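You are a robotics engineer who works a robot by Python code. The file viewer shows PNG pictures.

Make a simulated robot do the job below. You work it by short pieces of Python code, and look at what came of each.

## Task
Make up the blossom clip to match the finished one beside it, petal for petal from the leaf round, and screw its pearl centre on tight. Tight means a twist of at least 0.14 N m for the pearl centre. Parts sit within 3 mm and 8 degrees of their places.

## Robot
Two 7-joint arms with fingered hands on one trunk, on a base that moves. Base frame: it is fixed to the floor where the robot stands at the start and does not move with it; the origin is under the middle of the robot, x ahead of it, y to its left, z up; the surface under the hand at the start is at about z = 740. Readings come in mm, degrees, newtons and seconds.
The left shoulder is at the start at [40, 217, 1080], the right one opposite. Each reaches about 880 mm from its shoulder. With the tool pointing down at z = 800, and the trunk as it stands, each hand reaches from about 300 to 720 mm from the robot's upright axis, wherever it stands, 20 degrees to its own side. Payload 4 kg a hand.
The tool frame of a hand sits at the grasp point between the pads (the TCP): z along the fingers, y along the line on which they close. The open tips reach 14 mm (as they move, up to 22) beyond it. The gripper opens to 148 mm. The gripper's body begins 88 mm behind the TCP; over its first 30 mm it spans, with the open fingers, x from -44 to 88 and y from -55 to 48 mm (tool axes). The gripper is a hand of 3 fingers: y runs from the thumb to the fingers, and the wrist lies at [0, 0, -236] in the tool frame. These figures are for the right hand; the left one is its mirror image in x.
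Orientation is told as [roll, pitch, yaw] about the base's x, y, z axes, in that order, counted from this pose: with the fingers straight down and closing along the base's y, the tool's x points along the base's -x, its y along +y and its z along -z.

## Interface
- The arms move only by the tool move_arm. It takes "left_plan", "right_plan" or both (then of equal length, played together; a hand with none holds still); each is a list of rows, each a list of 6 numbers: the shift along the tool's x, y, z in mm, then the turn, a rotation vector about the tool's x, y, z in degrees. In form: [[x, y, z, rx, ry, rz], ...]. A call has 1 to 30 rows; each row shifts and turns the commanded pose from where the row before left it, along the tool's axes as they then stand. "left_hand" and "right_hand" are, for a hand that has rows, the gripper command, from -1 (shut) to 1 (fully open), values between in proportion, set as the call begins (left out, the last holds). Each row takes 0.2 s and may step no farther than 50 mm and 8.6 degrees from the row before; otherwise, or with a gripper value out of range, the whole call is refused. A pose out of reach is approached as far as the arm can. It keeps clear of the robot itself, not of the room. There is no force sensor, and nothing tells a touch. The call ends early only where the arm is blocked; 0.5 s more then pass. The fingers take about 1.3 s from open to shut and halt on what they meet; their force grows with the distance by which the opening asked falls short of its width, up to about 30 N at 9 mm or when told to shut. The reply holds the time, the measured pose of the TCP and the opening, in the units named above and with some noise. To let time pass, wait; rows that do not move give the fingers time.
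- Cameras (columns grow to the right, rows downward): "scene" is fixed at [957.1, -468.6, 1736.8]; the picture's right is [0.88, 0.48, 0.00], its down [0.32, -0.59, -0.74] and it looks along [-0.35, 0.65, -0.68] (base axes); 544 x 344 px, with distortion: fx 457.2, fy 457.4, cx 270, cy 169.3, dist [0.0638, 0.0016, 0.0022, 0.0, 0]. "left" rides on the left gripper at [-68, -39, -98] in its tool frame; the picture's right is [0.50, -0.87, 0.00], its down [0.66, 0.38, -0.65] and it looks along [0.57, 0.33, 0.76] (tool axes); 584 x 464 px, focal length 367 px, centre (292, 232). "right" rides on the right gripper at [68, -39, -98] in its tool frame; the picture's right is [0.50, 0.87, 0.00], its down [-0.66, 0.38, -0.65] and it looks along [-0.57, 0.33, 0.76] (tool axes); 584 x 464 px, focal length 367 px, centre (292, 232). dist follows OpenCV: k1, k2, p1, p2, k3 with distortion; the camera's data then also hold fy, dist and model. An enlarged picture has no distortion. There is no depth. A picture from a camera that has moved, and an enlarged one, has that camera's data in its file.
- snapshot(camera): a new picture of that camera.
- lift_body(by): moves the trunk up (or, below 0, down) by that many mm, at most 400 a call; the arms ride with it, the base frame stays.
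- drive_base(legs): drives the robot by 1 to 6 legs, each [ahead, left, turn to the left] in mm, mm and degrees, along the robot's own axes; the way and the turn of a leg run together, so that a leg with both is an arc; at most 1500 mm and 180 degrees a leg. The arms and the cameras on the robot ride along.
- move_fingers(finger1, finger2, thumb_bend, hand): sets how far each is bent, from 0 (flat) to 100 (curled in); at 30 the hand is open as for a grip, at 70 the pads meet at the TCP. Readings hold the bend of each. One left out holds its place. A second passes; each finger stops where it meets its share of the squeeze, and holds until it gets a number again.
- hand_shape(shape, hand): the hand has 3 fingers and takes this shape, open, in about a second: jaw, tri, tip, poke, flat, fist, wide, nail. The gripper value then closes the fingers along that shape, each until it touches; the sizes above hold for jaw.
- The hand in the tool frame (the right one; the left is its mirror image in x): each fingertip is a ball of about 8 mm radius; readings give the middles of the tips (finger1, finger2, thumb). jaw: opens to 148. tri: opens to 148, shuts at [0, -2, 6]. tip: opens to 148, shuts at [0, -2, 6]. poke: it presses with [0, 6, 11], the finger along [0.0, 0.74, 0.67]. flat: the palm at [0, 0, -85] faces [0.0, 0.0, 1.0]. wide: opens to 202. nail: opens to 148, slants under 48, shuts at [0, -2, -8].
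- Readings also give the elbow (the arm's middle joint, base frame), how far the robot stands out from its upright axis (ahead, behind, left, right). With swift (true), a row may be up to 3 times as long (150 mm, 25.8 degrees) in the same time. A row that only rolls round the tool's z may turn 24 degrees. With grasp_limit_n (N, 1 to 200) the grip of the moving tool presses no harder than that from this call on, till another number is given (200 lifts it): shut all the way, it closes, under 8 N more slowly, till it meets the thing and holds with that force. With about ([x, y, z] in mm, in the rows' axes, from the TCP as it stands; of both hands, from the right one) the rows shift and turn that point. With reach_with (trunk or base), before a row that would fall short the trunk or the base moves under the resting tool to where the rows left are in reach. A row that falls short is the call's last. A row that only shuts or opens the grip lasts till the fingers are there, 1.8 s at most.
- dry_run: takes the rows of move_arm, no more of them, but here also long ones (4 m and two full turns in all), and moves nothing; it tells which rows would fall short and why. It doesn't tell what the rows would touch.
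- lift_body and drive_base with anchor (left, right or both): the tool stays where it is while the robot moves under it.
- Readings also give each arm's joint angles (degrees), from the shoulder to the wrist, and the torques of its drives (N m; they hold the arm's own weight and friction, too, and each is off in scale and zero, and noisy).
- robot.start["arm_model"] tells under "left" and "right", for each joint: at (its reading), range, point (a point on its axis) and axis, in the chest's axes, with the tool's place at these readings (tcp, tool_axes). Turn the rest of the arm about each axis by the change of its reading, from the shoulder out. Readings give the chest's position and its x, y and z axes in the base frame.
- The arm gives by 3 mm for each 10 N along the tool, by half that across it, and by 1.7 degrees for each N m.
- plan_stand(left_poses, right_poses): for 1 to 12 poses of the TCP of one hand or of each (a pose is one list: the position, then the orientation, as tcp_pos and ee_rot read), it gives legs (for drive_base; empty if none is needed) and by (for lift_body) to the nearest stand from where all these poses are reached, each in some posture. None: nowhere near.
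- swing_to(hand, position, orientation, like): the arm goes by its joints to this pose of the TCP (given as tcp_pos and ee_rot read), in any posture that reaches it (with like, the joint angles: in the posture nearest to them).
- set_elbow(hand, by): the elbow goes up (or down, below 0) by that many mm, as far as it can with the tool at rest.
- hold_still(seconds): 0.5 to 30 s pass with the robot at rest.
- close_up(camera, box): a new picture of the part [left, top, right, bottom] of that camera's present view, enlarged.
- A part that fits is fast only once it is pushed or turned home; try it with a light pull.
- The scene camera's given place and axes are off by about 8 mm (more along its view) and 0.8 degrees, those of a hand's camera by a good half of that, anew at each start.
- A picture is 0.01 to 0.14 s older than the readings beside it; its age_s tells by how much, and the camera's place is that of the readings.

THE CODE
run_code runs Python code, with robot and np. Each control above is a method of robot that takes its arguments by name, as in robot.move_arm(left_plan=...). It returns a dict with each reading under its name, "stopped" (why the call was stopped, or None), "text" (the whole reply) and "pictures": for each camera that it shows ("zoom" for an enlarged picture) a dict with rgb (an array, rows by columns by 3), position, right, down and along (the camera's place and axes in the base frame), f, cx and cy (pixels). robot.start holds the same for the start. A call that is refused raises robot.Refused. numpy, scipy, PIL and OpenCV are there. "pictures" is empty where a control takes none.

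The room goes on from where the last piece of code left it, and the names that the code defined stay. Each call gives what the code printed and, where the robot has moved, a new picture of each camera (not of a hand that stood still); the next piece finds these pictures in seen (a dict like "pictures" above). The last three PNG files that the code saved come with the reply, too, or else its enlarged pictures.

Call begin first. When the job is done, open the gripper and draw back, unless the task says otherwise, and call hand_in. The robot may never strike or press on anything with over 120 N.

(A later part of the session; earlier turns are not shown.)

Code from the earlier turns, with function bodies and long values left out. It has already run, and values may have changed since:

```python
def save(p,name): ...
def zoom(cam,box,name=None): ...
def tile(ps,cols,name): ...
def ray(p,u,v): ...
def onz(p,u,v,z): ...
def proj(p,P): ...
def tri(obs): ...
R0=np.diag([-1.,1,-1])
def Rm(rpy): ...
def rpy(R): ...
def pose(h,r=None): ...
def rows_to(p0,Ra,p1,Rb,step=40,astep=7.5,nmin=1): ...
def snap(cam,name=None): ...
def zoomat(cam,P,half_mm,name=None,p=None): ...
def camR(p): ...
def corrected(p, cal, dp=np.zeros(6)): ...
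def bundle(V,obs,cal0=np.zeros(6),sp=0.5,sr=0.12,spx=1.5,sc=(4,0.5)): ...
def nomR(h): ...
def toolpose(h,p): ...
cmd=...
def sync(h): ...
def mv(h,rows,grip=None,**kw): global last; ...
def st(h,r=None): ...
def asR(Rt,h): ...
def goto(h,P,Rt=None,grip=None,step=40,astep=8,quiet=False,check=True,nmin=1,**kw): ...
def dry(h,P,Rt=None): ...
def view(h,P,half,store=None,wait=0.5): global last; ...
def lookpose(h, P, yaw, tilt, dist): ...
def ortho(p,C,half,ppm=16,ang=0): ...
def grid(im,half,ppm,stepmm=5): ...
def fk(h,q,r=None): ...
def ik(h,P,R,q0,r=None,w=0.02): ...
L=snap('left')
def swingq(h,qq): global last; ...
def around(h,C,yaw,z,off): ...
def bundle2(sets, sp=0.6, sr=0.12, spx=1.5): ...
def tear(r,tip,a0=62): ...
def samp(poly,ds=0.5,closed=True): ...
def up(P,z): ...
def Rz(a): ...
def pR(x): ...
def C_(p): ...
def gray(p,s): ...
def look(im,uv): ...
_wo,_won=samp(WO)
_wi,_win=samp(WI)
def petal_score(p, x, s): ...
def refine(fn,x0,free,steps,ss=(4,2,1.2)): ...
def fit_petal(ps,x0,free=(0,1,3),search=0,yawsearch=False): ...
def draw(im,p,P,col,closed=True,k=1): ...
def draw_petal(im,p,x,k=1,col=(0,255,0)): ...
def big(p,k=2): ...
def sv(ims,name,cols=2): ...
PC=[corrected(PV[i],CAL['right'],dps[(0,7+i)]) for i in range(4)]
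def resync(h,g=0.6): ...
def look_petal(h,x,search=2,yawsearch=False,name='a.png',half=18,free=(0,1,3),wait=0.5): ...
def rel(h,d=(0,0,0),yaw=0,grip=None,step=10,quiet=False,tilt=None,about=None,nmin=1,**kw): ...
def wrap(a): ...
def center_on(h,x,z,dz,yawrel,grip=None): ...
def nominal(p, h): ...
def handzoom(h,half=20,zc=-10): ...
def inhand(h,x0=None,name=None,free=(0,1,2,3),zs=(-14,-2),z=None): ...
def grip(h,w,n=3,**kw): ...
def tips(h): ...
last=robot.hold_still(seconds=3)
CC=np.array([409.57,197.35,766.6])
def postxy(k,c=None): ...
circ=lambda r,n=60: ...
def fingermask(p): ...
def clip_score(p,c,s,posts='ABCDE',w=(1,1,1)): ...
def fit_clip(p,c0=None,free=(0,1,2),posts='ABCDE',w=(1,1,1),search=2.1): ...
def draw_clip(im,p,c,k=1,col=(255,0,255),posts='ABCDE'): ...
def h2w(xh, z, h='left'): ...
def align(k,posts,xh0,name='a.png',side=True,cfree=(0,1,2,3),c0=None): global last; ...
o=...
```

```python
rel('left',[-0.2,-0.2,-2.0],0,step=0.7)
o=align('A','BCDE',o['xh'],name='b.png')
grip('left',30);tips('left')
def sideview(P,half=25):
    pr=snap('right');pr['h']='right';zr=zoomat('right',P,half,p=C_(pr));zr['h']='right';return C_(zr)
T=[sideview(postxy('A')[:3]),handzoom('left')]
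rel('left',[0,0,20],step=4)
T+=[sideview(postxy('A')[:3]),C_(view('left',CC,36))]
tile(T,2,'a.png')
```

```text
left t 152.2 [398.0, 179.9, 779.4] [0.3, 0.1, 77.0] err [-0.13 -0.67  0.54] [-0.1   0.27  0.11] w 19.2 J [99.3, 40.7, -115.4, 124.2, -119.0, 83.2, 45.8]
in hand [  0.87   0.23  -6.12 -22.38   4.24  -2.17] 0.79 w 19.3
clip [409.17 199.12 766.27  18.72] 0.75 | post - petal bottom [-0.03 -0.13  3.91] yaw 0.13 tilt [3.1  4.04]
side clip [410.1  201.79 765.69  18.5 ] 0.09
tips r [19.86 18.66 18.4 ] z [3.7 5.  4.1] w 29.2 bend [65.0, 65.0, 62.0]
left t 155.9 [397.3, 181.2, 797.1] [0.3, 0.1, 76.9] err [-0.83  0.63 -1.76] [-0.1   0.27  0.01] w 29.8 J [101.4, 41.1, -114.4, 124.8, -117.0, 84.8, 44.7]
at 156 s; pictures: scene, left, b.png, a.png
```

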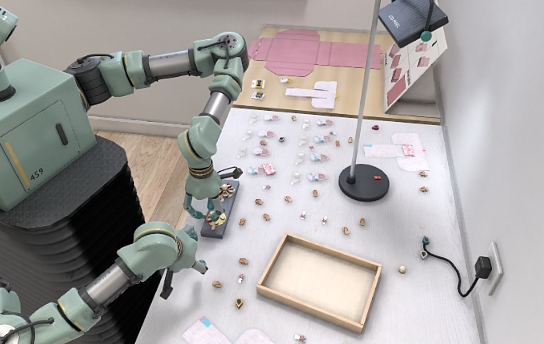

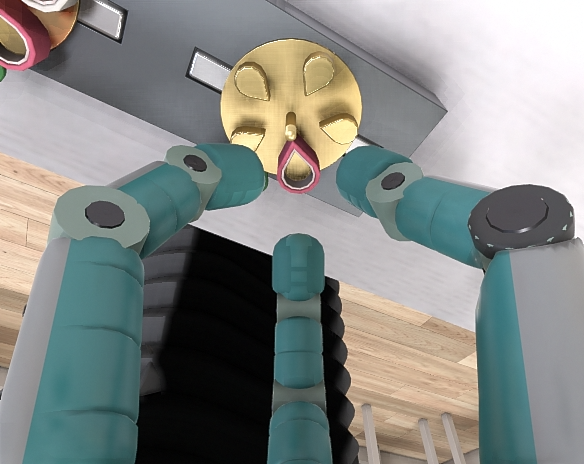

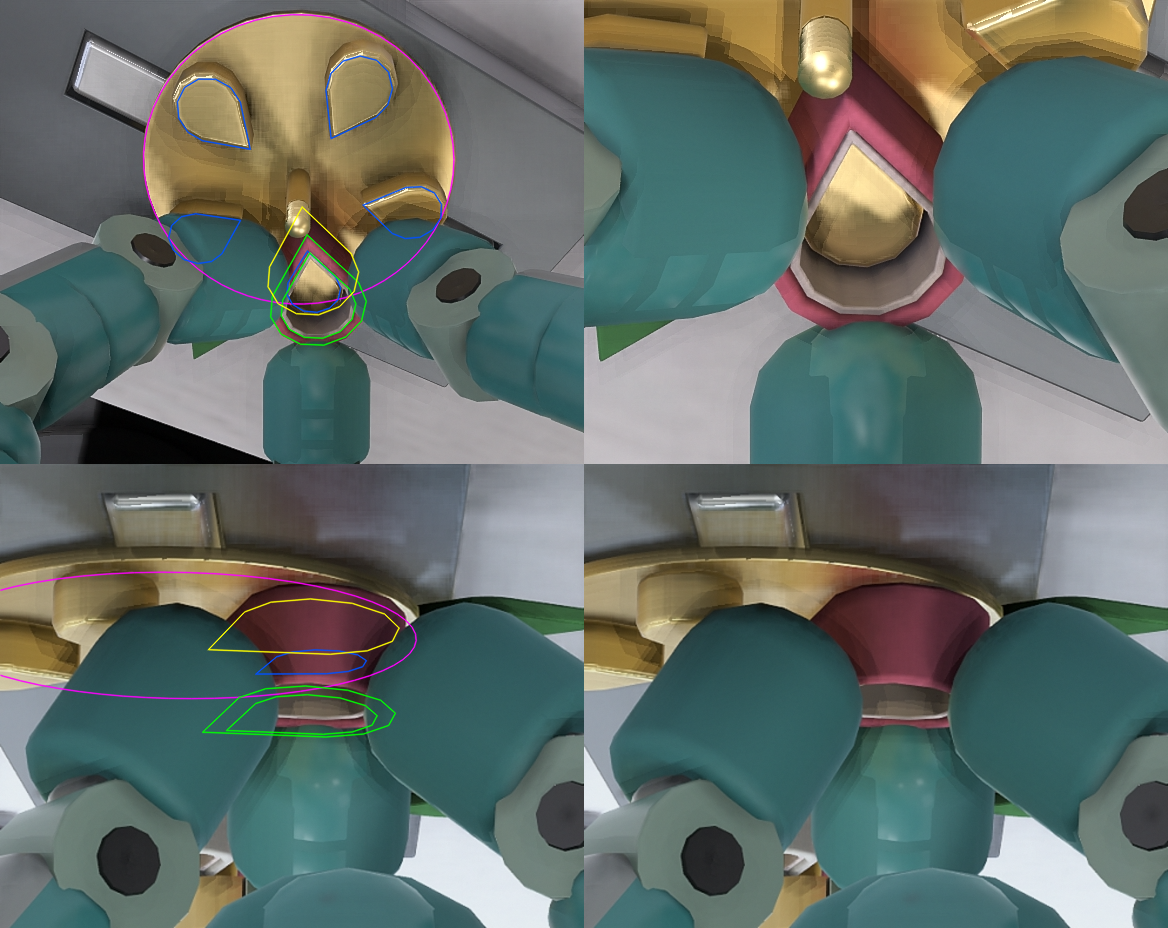

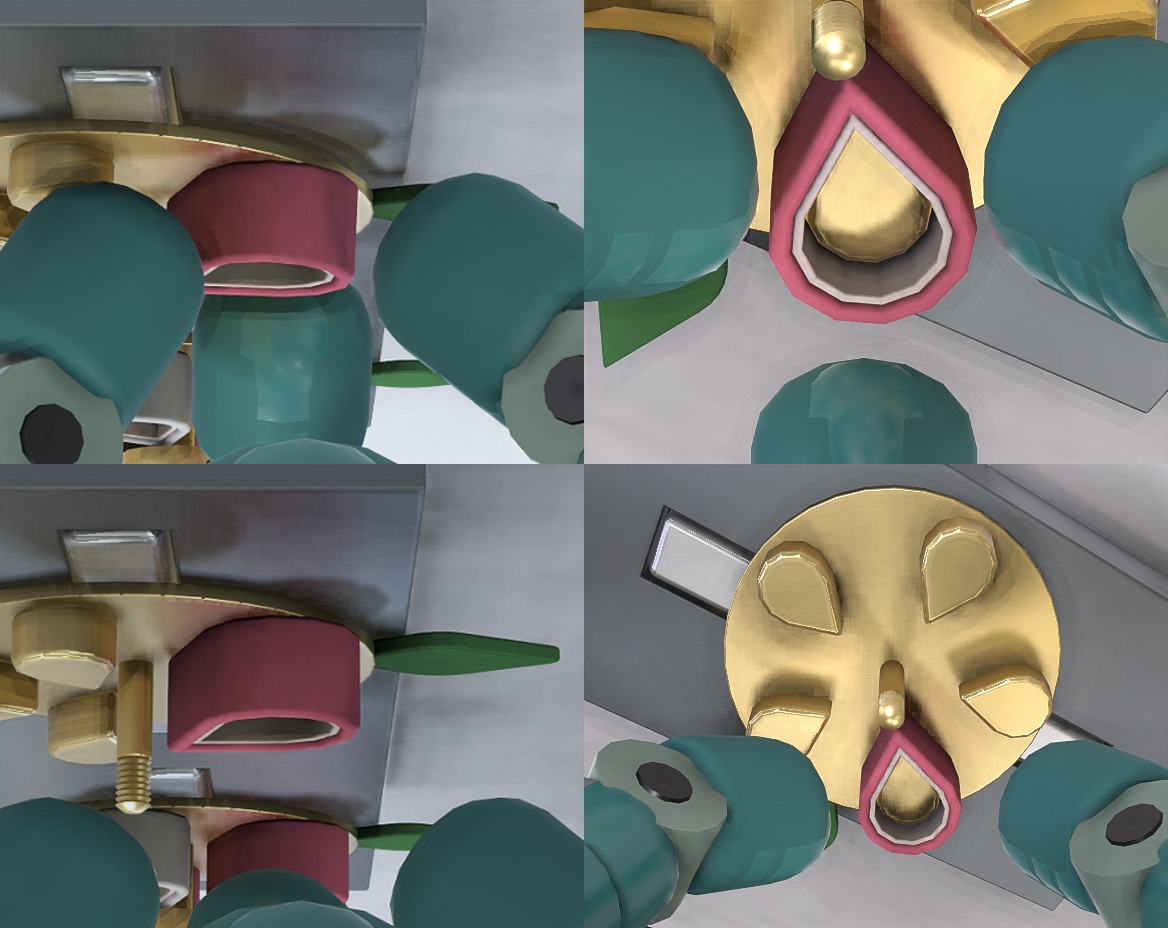

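```python
goto('left',cmd['left'][0]+[0,0,100],None,-0.3,grasp_limit_n=200)
goto('right',cmd['right'][0]+[0,-40,80]); goto('right',[380,-170,980],[0,0,60],0.8)
PAN=[]
for y in (0,90,170,240):
    goto('right',[380,-200,1000],[0,0,y]); p=snap('right');p['h']='right';PAN.append(p)
tile(PAN,2,'a.png')
```

```text
left t 157.6 [397.0, 181.0, 896.7] [0.3, 0.1, 77.0] err [-1.13  0.43 -2.16] [-0.1   0.27  0.11] w 51.0 J [113.0, 42.4, -109.5, 125.1, -105.7, 92.9, 37.7]
right t 158.7 [444.1, -3.1, 887.5] [18.0, -28.4, 72.8] err [ 0.65 -1.55  1.95] [ 0.25 -0.07 -0.25] w 52.0 J [73.8, 28.6, -66.1, 104.5, -111.2, 97.6, 55.6]
right t 161.1 [380.6, -169.6, 979.3] [0.3, -0.4, 60.0] err [ 0.6  0.4 -0.7] [0.5  0.06 0.  ] w 133.0 J [101.4, 41.7, -76.6, 123.9, -116.3, 127.2, 70.0]
right t 163.1 [380.8, -199.6, 998.3] [0.2, 0.0, -0.2] err [ 0.8  0.4 -1.7] [ 0.2 -0.  -0.2] w 133.0 J [98.2, 45.0, -68.8, 123.0, -123.4, 139.6, 118.9]
right t 166.0 [379.1, -200.8, 998.4] [0.0, -0.2, 89.9] err [-0.9 -0.8 -1.6] [ 0.2 -0.  -0.1] w 133.0 J [107.1, 46.8, -80.7, 123.2, -112.6, 126.1, 35.1]
right t 169.0 [380.6, -200.2, 997.7] [0.0, -0.1, 169.8] err [ 0.6 -0.2 -2.3] [ 0.02  0.1  -0.2 ] w 133.0 J [113.1, 47.1, -88.8, 123.1, -107.1, 118.7, -42.5]
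right t 171.1 [379.9, -201.0, 999.2] [-0.3, 0.0, -120.1] err [-0.1 -1.  -0.8] [ 0.15  0.26 -0.1 ] w 133.0 J [117.3, 47.1, -94.1, 123.0, -103.4, 114.1, -111.7]
at 171 s; pictures: scene, right, left, a.png
```

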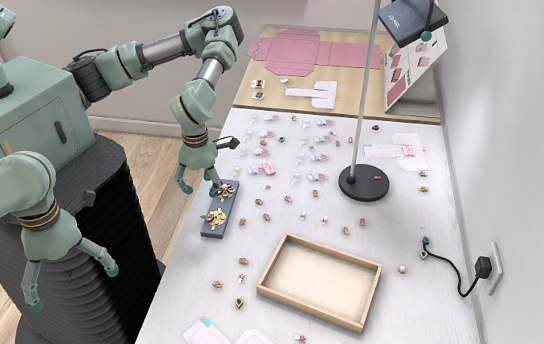

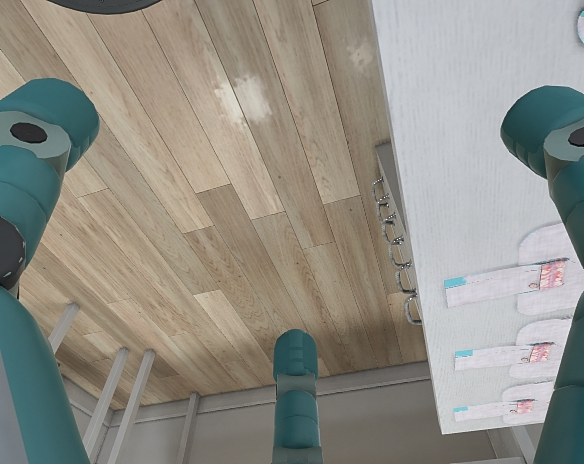

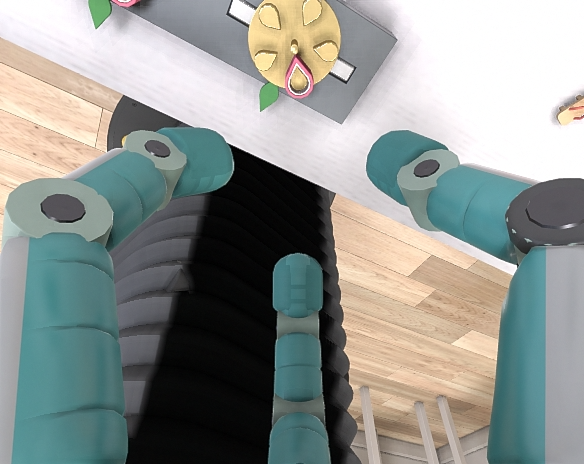

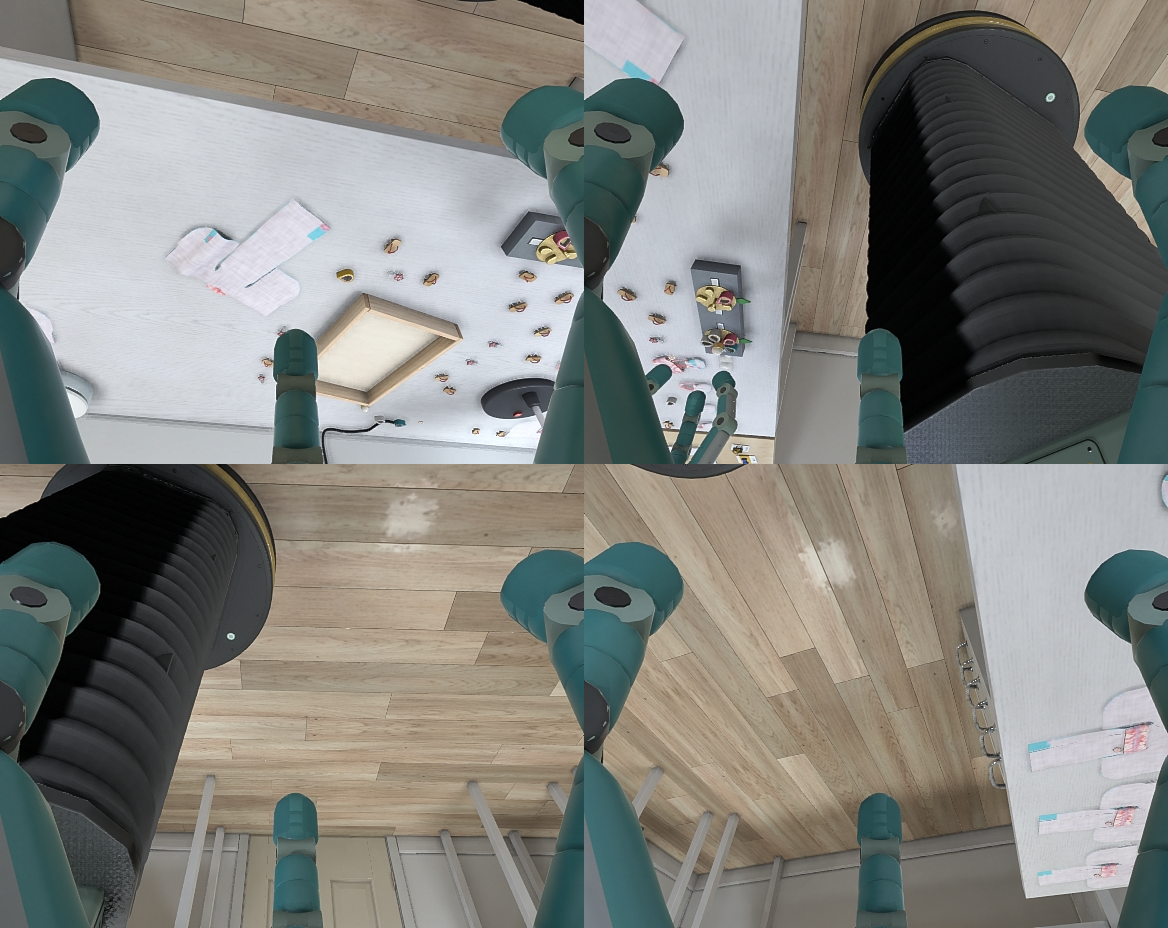

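```python
q=C_(PAN[1]);e1=onz(q,804-584,0,740.3);e2=onz(q,777-584,435,740.3);print(e1,e2)
TN=np.array([e2[1]-e1[1],e1[0]-e2[0]]);TN/=np.linalg.norm(TN);print(TN,np.degrees(np.arctan2(TN[1],TN[0])),TN@e1[:2])
print('leg',onz(q,803-584,222,0),onz(q,795-584,222,0),'drawers',onz(C_(PAN[3]),376,146,0))
L['h']='left';w1=onz(C_(L),361,219,750.3);print('white1',w1,'pink2',onz(C_(L),272,351,750.3))
goto('right',[350,-230,1000],[0,0,90],-0.5)
print(dry('left',[w1[0],w1[1],900],[0,0,0]),'|',dry('left',[w1[0],w1[1],756],[0,0,0]))
goto('left',[w1[0],w1[1]-100,900],[0,0,30]);goto('left',[w1[0],w1[1],830],[0,0,30])
z=C_(view('left',w1,45));save(z,'a.png')
```

```text
[ 448.78 -195.89  740.3 ] [156.26 667.62 740.3 ]
[0.95 0.32] 18.714455417143945 362.2012104402081
leg [223.95 638.16   0.  ] [250.49 653.6    0.  ] drawers [ 647.55 -678.85    0.  ]
white1 [401.3  596.57 750.3 ] pink2 [654.01 795.2  750.3 ]
right t 175.4 [348.1, -230.1, 997.6] [0.0, -0.2, 89.8] err [-1.9 -0.1 -2.4] [ 0.2 -0.  -0.2] w 36.8 J [108.1, 53.2, -79.6, 129.3, -110.6, 126.8, 34.8]
every row is in reach | every row is in reach
left t 177.6 [398.5, 498.7, 899.3] [0.1, 0.0, 30.2] err [-2.8   2.13 -0.7 ] [0.09 0.05 0.2 ] w 51.0 J [126.8, 79.0, -123.5, 102.3, -119.3, 111.3, -74.6]
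left t 179.0 [400.0, 596.9, 825.9] [0.0, 0.1, 30.2] err [-1.3   0.33 -4.1 ] [-0.05  0.09  0.2 ] w 50.9 J [115.7, 81.1, -123.4, 84.1, -115.6, 99.0, -88.7]
at 180 s; pictures: scene, right, left, a.png
```

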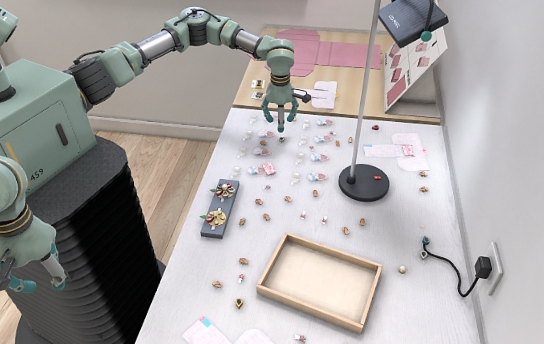

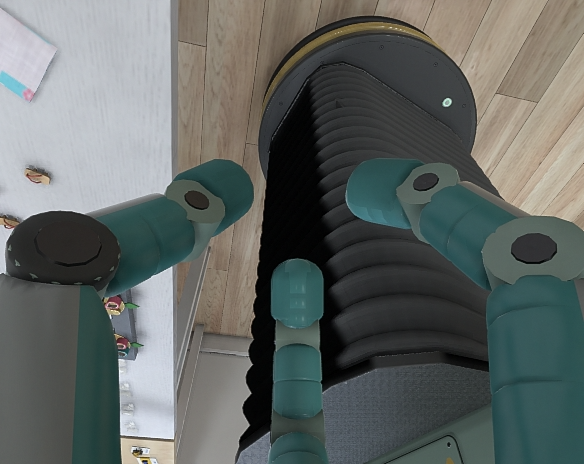

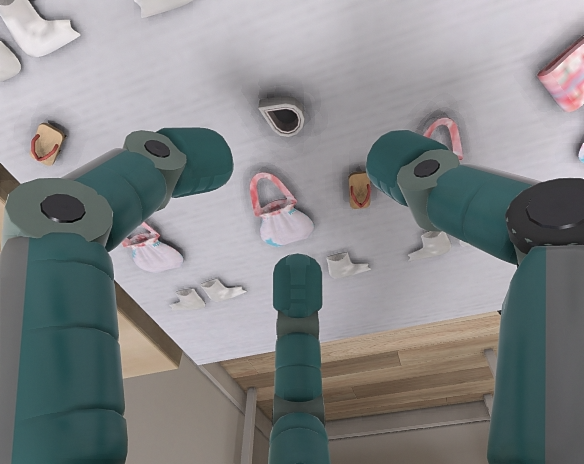

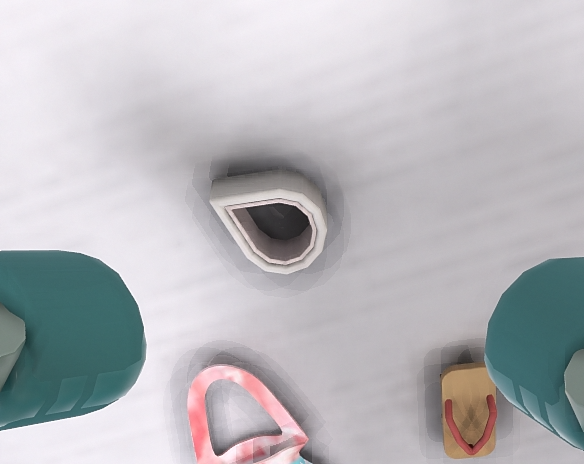

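```python
def settle(h,n=4):
    # average out the tracking offset
    resync(h,0.7)
def hover_pick(x,h='left',w=30,zt=-6.2,yawrel=-30):
    resync(h)
    goto(h,[x[0],x[1],x[2]+55],[0,0,x[3]-yawrel],grip=w/74-1,grasp_limit_n=200)
    x,s,z=look_petal(h,x,search=3.5,half=22,name='a.png')
    if s<0.55: raise RuntimeError('poor fit')
    center_on(h,x,z,24,yawrel)
    x,s,z=look_petal(h,x,search=2.1,half=22,name='a.png')
    if s<0.55: raise RuntimeError('poor fit')
    center_on(h,x,z,-zt+3,yawrel)
    return x
def trim(h,zt=-6.2,n=3,tol=0.5):
    for i in range(n):
        xh,z=inhand(h,name='b.png')
        R=cmd[h][1]@R0.T;d=R@np.array([xh[0]-0.3,xh[1],xh[2]-zt])
        if abs(xh[2]-zt)<tol and np.hypot(*d[:2])<1.0: break
        if i<n-1: rel(h,d*[0.8,0.8,1],quiet=True)
    return xh
x,s,z=look_petal('left',np.r_[w1,55],search=4,yawsearch=True,half=22)
x=hover_pick(x); xh=trim('left',n=4)
```

```text
petal [401.71 600.14 750.3   62.83] score 0.21 rel [  1.93   4.47 -76.11] tool [399.78 595.67 826.41] in tool [-4.07  2.93 76.1 ] yaw rel 32.57
left t 182.0 [402.0, 599.2, 807.5] [0.1, 0.3, 92.8] err [ 0.29 -0.94  2.2 ] [-0.3   0.09 -0.03] w 30.2 J [107.2, 80.9, -117.1, 82.5, -114.8, 96.2, -25.8]
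petal [399.55 602.16 750.3   64.63] score 0.92 rel [ -1.95   2.5  -56.49] tool [401.5  599.65 806.79] in tool [-3.1   1.71 56.47] yaw rel -28.08
left t 183.9 [401.2, 601.3, 773.6] [-0.1, 0.3, 94.5] err [ 1.43 -1.35  0.79] [-0.29 -0.12 -0.25] w 30.2 J [102.2, 80.1, -118.7, 81.4, -110.6, 87.6, -21.2]
petal [400.58 600.22 750.3   65.37] score 0.2 rel [  0.44  -1.08 -23.81] tool [400.13 601.3  774.11] in tool [ 0.97 -0.37 23.81] yaw rel -29.12
Traceback (most recent call last):
  File "code45", line 22, in <module>
    x=hover_pick(x); xh=trim('left',n=4)
  File "code45", line 11, in hover_pick
    if s<0.55: raise RuntimeError('poor fit')
               ^^^^^^^^^^^^^^^^^^^^^^^^^^^^^^
RuntimeError: poor fit
at 184 s; pictures: scene, left, a.png
```

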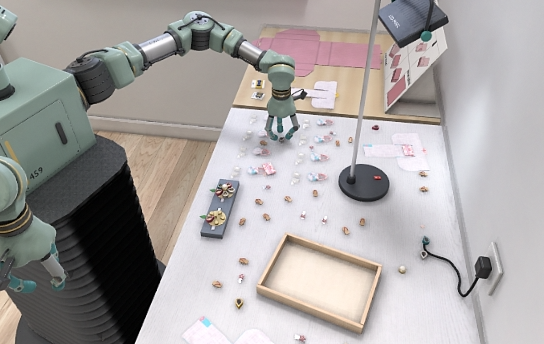

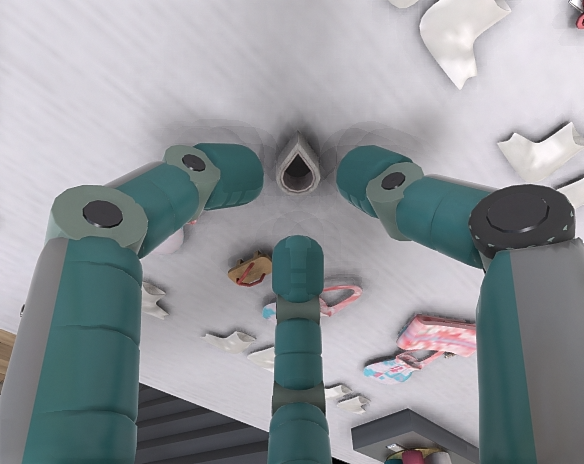

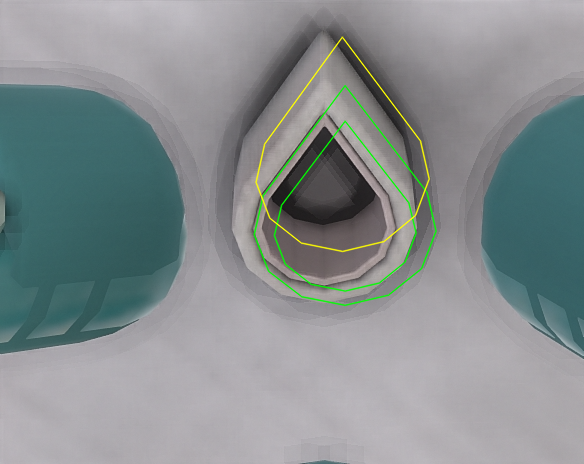

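```python
def petal_score(p,x,s):
    R=pR(x);s=min(s,2.6);g=np.log(gray(p,s*0.8)+10);ppm=p['f']/((np.array(x[:3])-p['position'])@p['along']);e=max(1.0,s)/ppm
    f=lambda P:look(g,proj(p,up(P,0)@R.T+x[:3]))
    wl=max(0.55,e*1.6);G=_wo+0.13*_won
    lin=f(G-wl*_won);gr=f(G);wall=f(G+wl*_won)
    sc=np.mean(np.tanh((np.minimum(lin,wall)*0.7+0.3*np.maximum(lin,wall)-gr)/0.15))
    a=f(_wi-e*_win);b=f(_wi+e*_win)
    return 0.9*sc+0.7*np.mean(np.tanh(np.abs(b-a)/0.3))
def fit_petal(ps,x0,free=(0,1,3),search=0,yawsearch=False):
    ps=ps if isinstance(ps,list) else [ps]
    fn=lambda x,s: sum(petal_score(p,x,s) for p in ps)/len(ps)
    x0=np.array(x0,float);st_=np.array([0.25,0.25,0.4,2,2,2]);free=list(free);c=[]
    for dx in np.arange(-search,search+0.01,0.4):
        for dy in np.arange(-search,search+0.01,0.4):
            for a in (np.arange(-20,21,10) if yawsearch is True else (np.arange(0,360,15) if yawsearch else [0])):
                y=x0.copy();y[0]+=dx;y[1]+=dy;y[3]+=a;c.append((fn(y,2.6),y))
    c.sort(key=lambda t:-t[0])
    return max([refine(fn,y,free,st_[free],ss=(2.6,1.6,1.2)) for _,y in c[:4]],key=lambda t:t[1])
def inhand(h,x0=None,name=None,free=(0,1,2,3),zs=(-14,-2),z=None):
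    z=z or handzoom(h);q=nominal(z,h)
    if x0 is None:
        x0=np.array([0,0,-9,-30.])
        c=[(petal_score(q,np.array([dx,dy,zz,-29.]),2.6),dx,dy,zz) for zz in np.arange(zs[0],zs[1],0.5) for dx in np.arange(-2,2.1,0.5) for dy in np.arange(-2,2.1,0.5)];c.sort(reverse=True)
        x,s=max([fit_petal(q,np.r_[k[1:],-29],free=(0,1,2,3)) for k in c[:4]],key=lambda t:t[1])
    else: x,s=fit_petal(q,np.array(x0[:4]),free=(0,1,2,3),search=1.2,yawsearch=False)
    if len(free)>4: x,s=refine(lambda y,s_:petal_score(q,y,s_),np.r_[x,0,0],list(free),np.array([0.3,0.3,0.4,2,3,3])[list(free)],ss=(1.6,1.2,1.2))
    print('in hand',x,round(s,2),'w',last[h+'_gripper_width'])
    if name:
        im=z['rgb'].copy();draw_petal(im,q,x);sv([im],name)
    return x,z
print(fit_petal(PC,[445.5,86.4,750.3,-50],free=(0,1,2,3),search=1))
x,s,z=look_petal('left',x,search=3,half=22,name='a.png')
if s>0.7:
    center_on('left',x,z,9.5,-30); xh=trim('left',n=4)
```

```text
(array([445.95,  86.04, 750.24, -51.46]), np.float64(1.2691809530864269))
petal [399.1  601.74 750.3   65.21] score 1.2 rel [ -1.05   0.45 -23.81] tool [400.15 601.29 774.11] in tool [-0.67  1.   23.81] yaw rel -29.29
left t 185.6 [399.5, 603.0, 759.8] [0.3, 0.0, 95.5] err [ 0.78 -0.09  1.3 ] [-0.03  0.3   0.04] w 30.2 J [100.0, 79.6, -118.8, 80.7, -109.7, 85.1, -19.4]
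in hand [ -0.02  -1.13  -7.7  -30.79] 1.29 w 30.2
in hand [  0.22  -0.25  -6.06 -30.2 ] 1.26 w 30.2
at 186 s; pictures: scene, left, a.png, b.png
```

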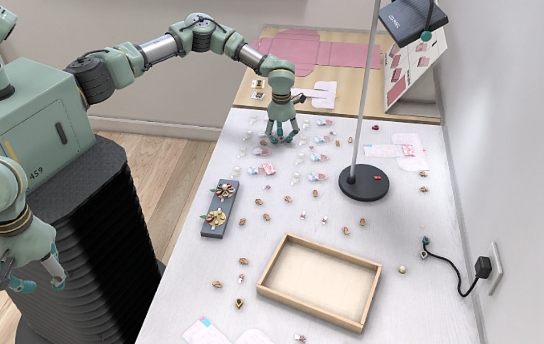

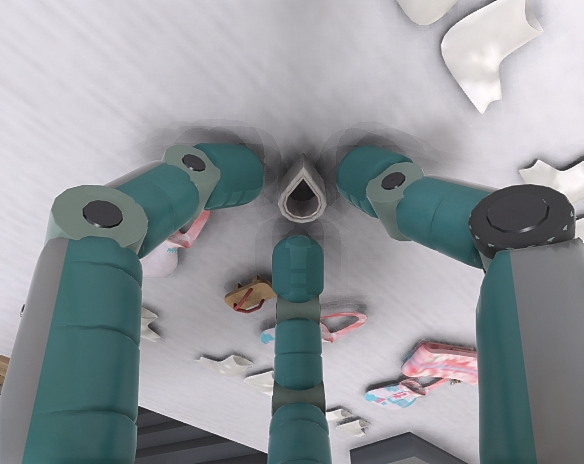

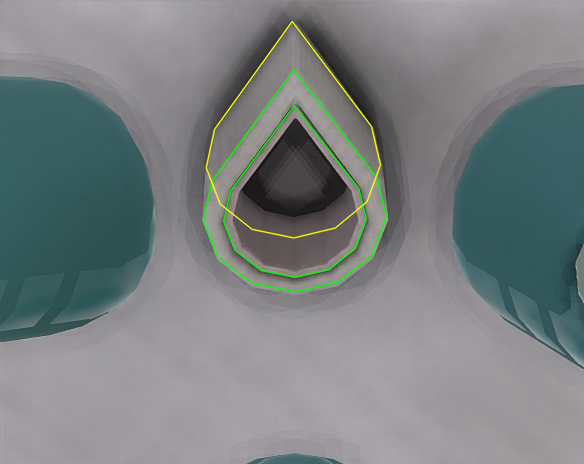

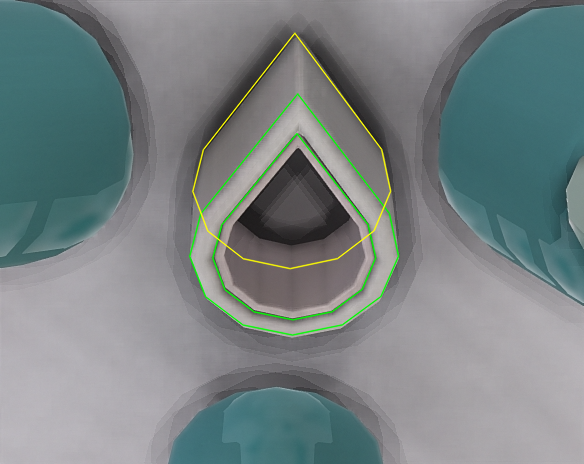

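```python
T=[]
for w in (23,19.5,16):
    grip('left',w);tips('left');xh,z=inhand('left',xh);T.append(z)
tile(T,3,'a.png')
```

```text
tips r [15.08 16.21 16.  ] z [3.9 3.5 5.6] w 22.3 bend [67.0, 66.0, 64.0]
in hand [ -0.71   0.34  -7.79 -30.15] 0.93 w 22.3
tips r [18.26 18.29 18.21] z [6.1 6.4 5.6] w 19.4 bend [65.0, 65.0, 65.0]
in hand [  0.28   0.59  -6.07 -30.56] 1.21 w 19.4
tips r [13.81 11.73 14.41] z [5.3 3.4 5.5] w 17.6 bend [67.0, 69.0, 65.0]
in hand [ -4.69   3.48 -14.64 -33.  ] 0.51 w 17.6
at 189 s; pictures: scene, left, a.png
```

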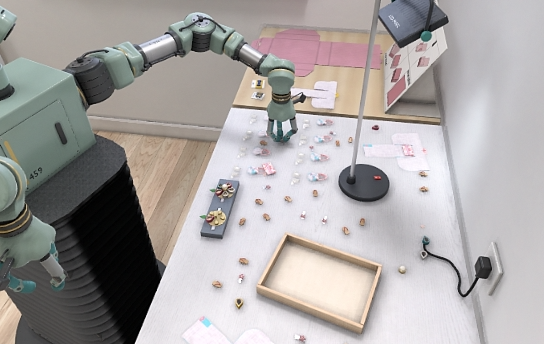

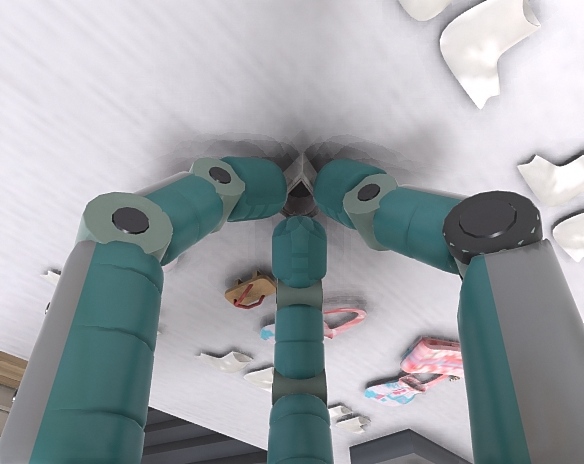

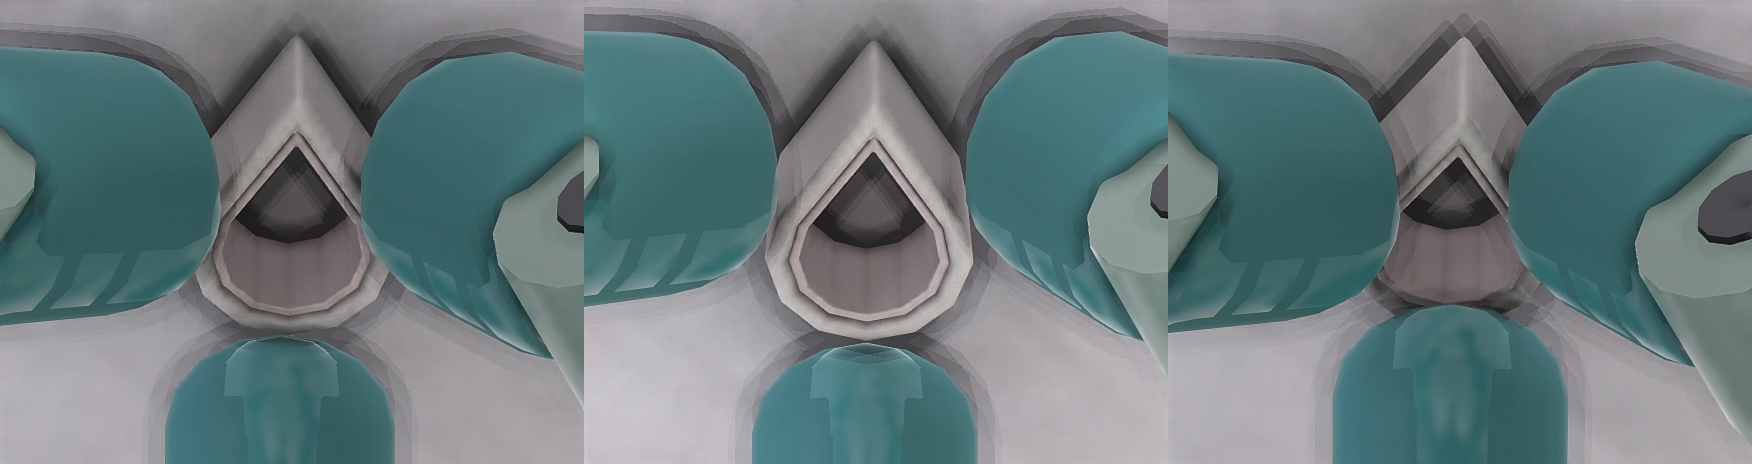

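```python
T=[]
last=robot.hold_still(seconds=1);tips('left');T.append(handzoom('left'))
grip('left',25,n=5);tips('left');xh,z=inhand('left');T.append(z)
xh=trim('left',zt=-5.9,n=3)
grip('left',19.5,n=5,grasp_limit_n=5);tips('left');xh,z=inhand('left',xh);T.append(z)
grip('left',14,n=5);tips('left');xh,z=inhand('left',xh);T.append(z)
tile(T,2,'a.png')
```

```text
tips r [13.81 11.73 14.41] z [5.3 3.4 5.5] w 17.3 bend [67.0, 69.0, 65.0]
tips r [16.95 15.74 18.3 ] z [4.8 4.3 4.2] w 24.7 bend [65.0, 66.0, 63.0]
in hand [ -3.35   2.94  -5.68 -17.59] 0.21 w 24.7
in hand [ -2.1    2.14  -9.75 -34.03] 0.95 w 24.7
in hand [  2.84  -0.62  -2.21 -35.06] 1.26 w 24.2
in hand [  0.07  -0.45  -5.99 -34.96] 1.28 w 23.6
tips r [14.74 15.18 16.5 ] z [4.7 5.7 4.9] w 20.2 bend [66.0, 66.0, 64.0]
in hand [ -0.21  -0.12  -7.06 -34.97] 1.08 w 20.2
tips r [13.62 14.27 16.02] z [5.  5.3 5.4] w 17.2 bend [67.0, 67.0, 65.0]
in hand [ -0.26   0.05  -7.79 -35.24] 0.76 w 17.2
at 198 s; pictures: scene, b.png, a.png
```

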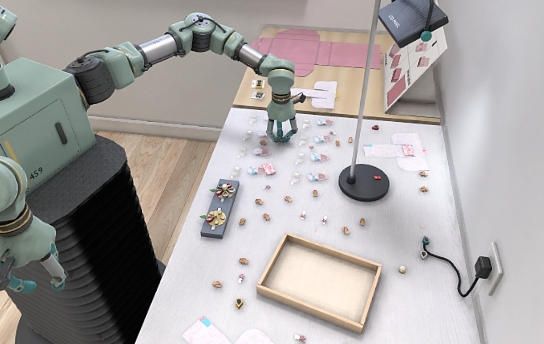

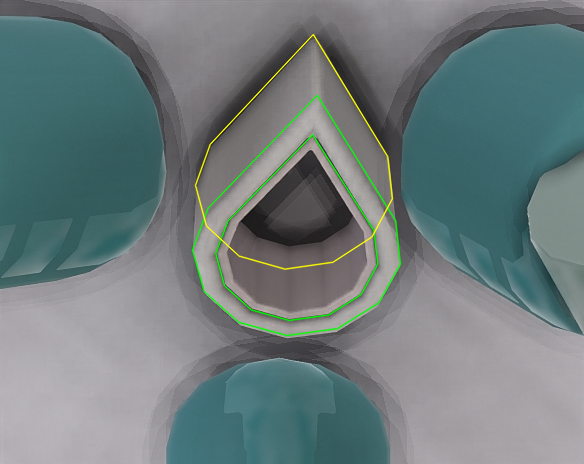

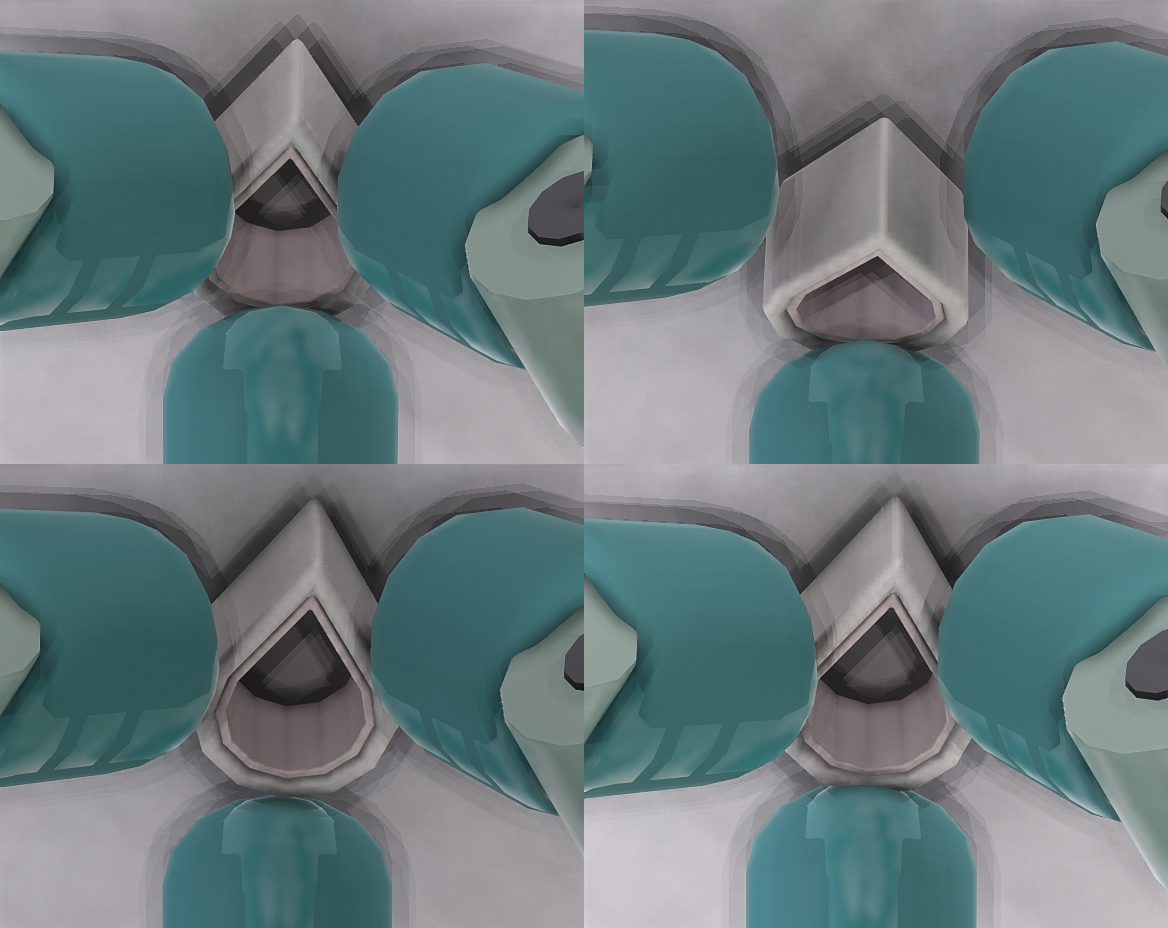

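```python
T=[]
rel('left',[0,0,4],step=1.5);xh,z=inhand('left',xh,free=(0,1,2,3,4,5));T.append(z);tips('left')
last=robot.hold_still(seconds=2);xh,z=inhand('left',xh,free=(0,1,2,3,4,5),name='b.png');T.append(z);tips('left')
tile(T,2,'a.png')
```

```text
left t 198.9 [398.4, 605.1, 762.1] [0.3, 0.0, 95.5] err [-0.03  2.18  1.26] [-0.03  0.3   0.04] w 16.3 J [100.1, 79.8, -118.5, 80.9, -110.1, 85.7, -19.6]
in hand [  0.35  -0.3   -7.81 -35.93  -0.94  -0.31] 0.65 w 16.3
tips r [13.91 14.27 15.4 ] z [4.5 5.3 4.1] w 16.3 bend [67.0, 68.0, 65.0]
in hand [ -9.87   5.97 -26.66 -37.88   1.4   21.17] 0.52 w 12.1
tips r [11.18 11.68 14.9 ] z [5.  5.7 6.6] w 12.1 bend [69.0, 68.0, 67.0]
at 201 s; pictures: scene, left, b.png, a.png
```

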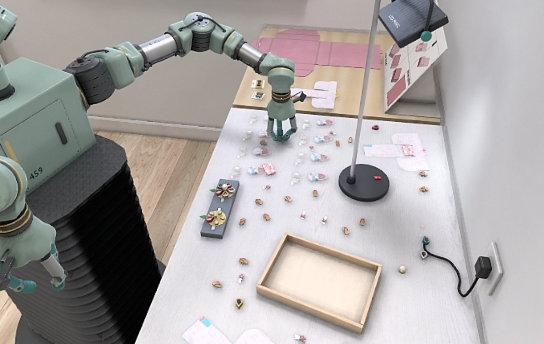

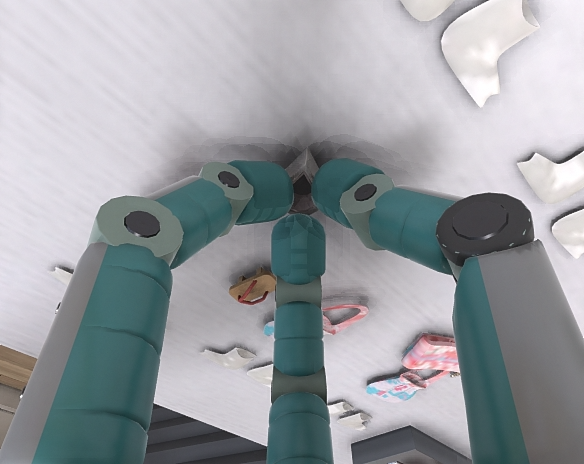

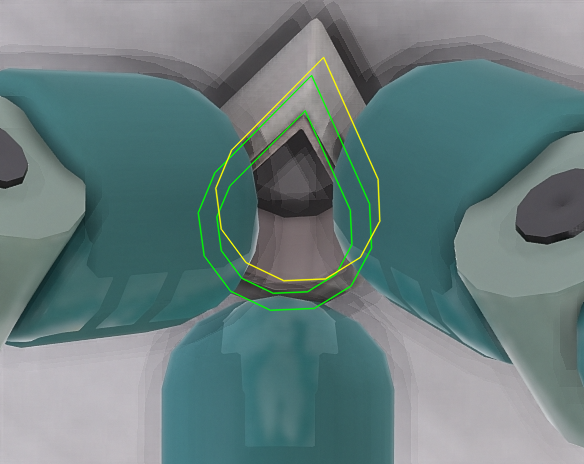

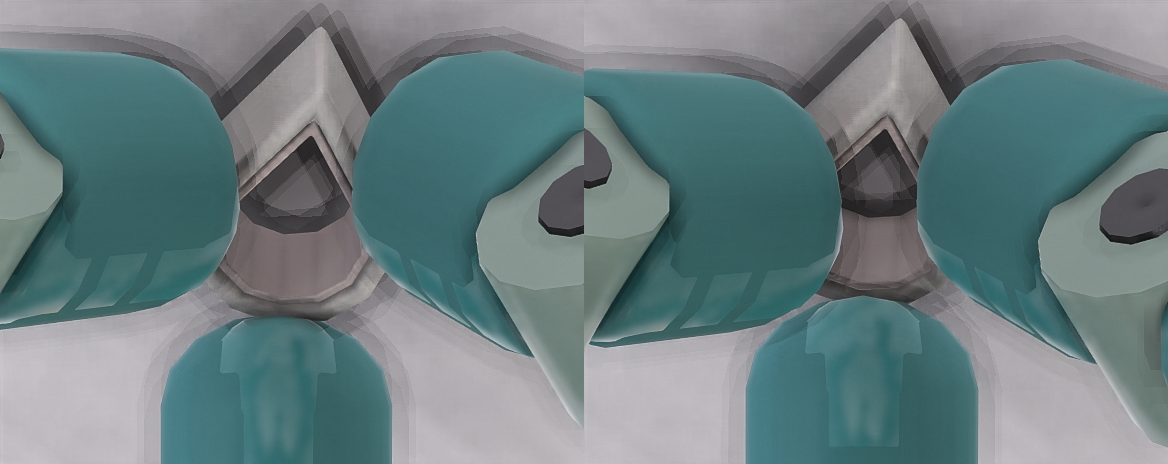

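```python
rel('left',[0,0,6],step=3);grip('left',30,n=6,grasp_limit_n=200);tips('left')
x,s,z=look_petal('left',np.r_[x[:3],60],search=3.2,half=22,yawsearch=True,name='a.png')
assert s>0.8
center_on('left',x,z,8,-30); xh=trim('left',zt=-4.6,n=4,tol=0.4)
T=[]
grip('left',0,n=1,grasp_limit_n=2);tips('left');xh,z=inhand('left',xh);T.append(z)
last=robot.hold_still(seconds=1.5);tips('left');xh,z=inhand('left',xh);T.append(z)
rel('left',[0,0,4],step=1.5);xh,z=inhand('left',xh,free=(0,1,2,3,4,5));T.append(z);tips('left')
last=robot.hold_still(seconds=5);xh,z=inhand('left',xh,free=(0,1,2,3,4,5));T.append(z);tips('left')
tile(T,2,'c.png')
```

```text
left t 201.8 [399.5, 602.4, 768.1] [0.3, 0.0, 95.5] err [ 1.07 -0.52  1.26] [-0.03  0.3   0.04] w 13.8 J [100.8, 80.0, -118.3, 81.2, -110.7, 86.8, -19.8]
tips r [22.24 22.91 23.31] z [5.7 5.7 6.3] w 30.6 bend [62.0, 62.0, 61.0]
petal [397.49 602.78 750.3   58.97] score 1.21 rel [ -1.85   0.24 -16.89] tool [399.34 602.54 767.19] in tool [-0.45  1.72 16.9 ] yaw rel -36.44
left t 204.7 [397.3, 601.9, 760.5] [0.1, -0.1, 89.2] err [ 0.72 -1.26  2.54] [0.1  0.1  0.18] w 30.6 J [99.8, 80.1, -118.4, 81.4, -110.2, 85.1, -25.4]
in hand [  0.73  -0.63  -8.15 -29.81] 1.26 w 30.6
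in hand [  1.34   0.03  -3.51 -29.67] 1.25 w 30.6
in hand [  0.26  -0.31  -4.41 -29.73] 1.26 w 30.6
tips r [14.94 14.76 16.9 ] z [6.3 5.6 5.8] w 15.4 bend [66.0, 67.0, 65.0]
in hand [  0.16  -0.29  -5.25 -28.59] 1.06 w 15.4
tips r [14.94 14.76 16.9 ] z [6.3 5.6 5.8] w 15.4 bend [66.0, 67.0, 65.0]
in hand [  0.6   -0.36  -4.82 -28.55] 1.06 w 15.4
left t 209.3 [398.7, 604.0, 761.0] [0.1, 0.0, 89.2] err [ 1.63 -0.33  1.5 ] [0.   0.1  0.18] w 15.4 J [99.6, 80.0, -118.2, 81.0, -110.1, 85.2, -25.6]
in hand [ -0.21   0.05  -6.06 -28.98   2.06   1.68] 1.08 w 15.4
tips r [14.94 13.92 16.9 ] z [6.3 6.  5.8] w 15.4 bend [66.0, 67.0, 65.0]
in hand [ -0.35   0.65  -6.   -28.3    1.18  -0.07] 1.06 w 15.9
tips r [15.23 13.92 16.9 ] z [5.4 6.  5.8] w 15.9 bend [66.0, 67.0, 65.0]
at 214 s; pictures: scene, left, a.png, b.png, c.png
```

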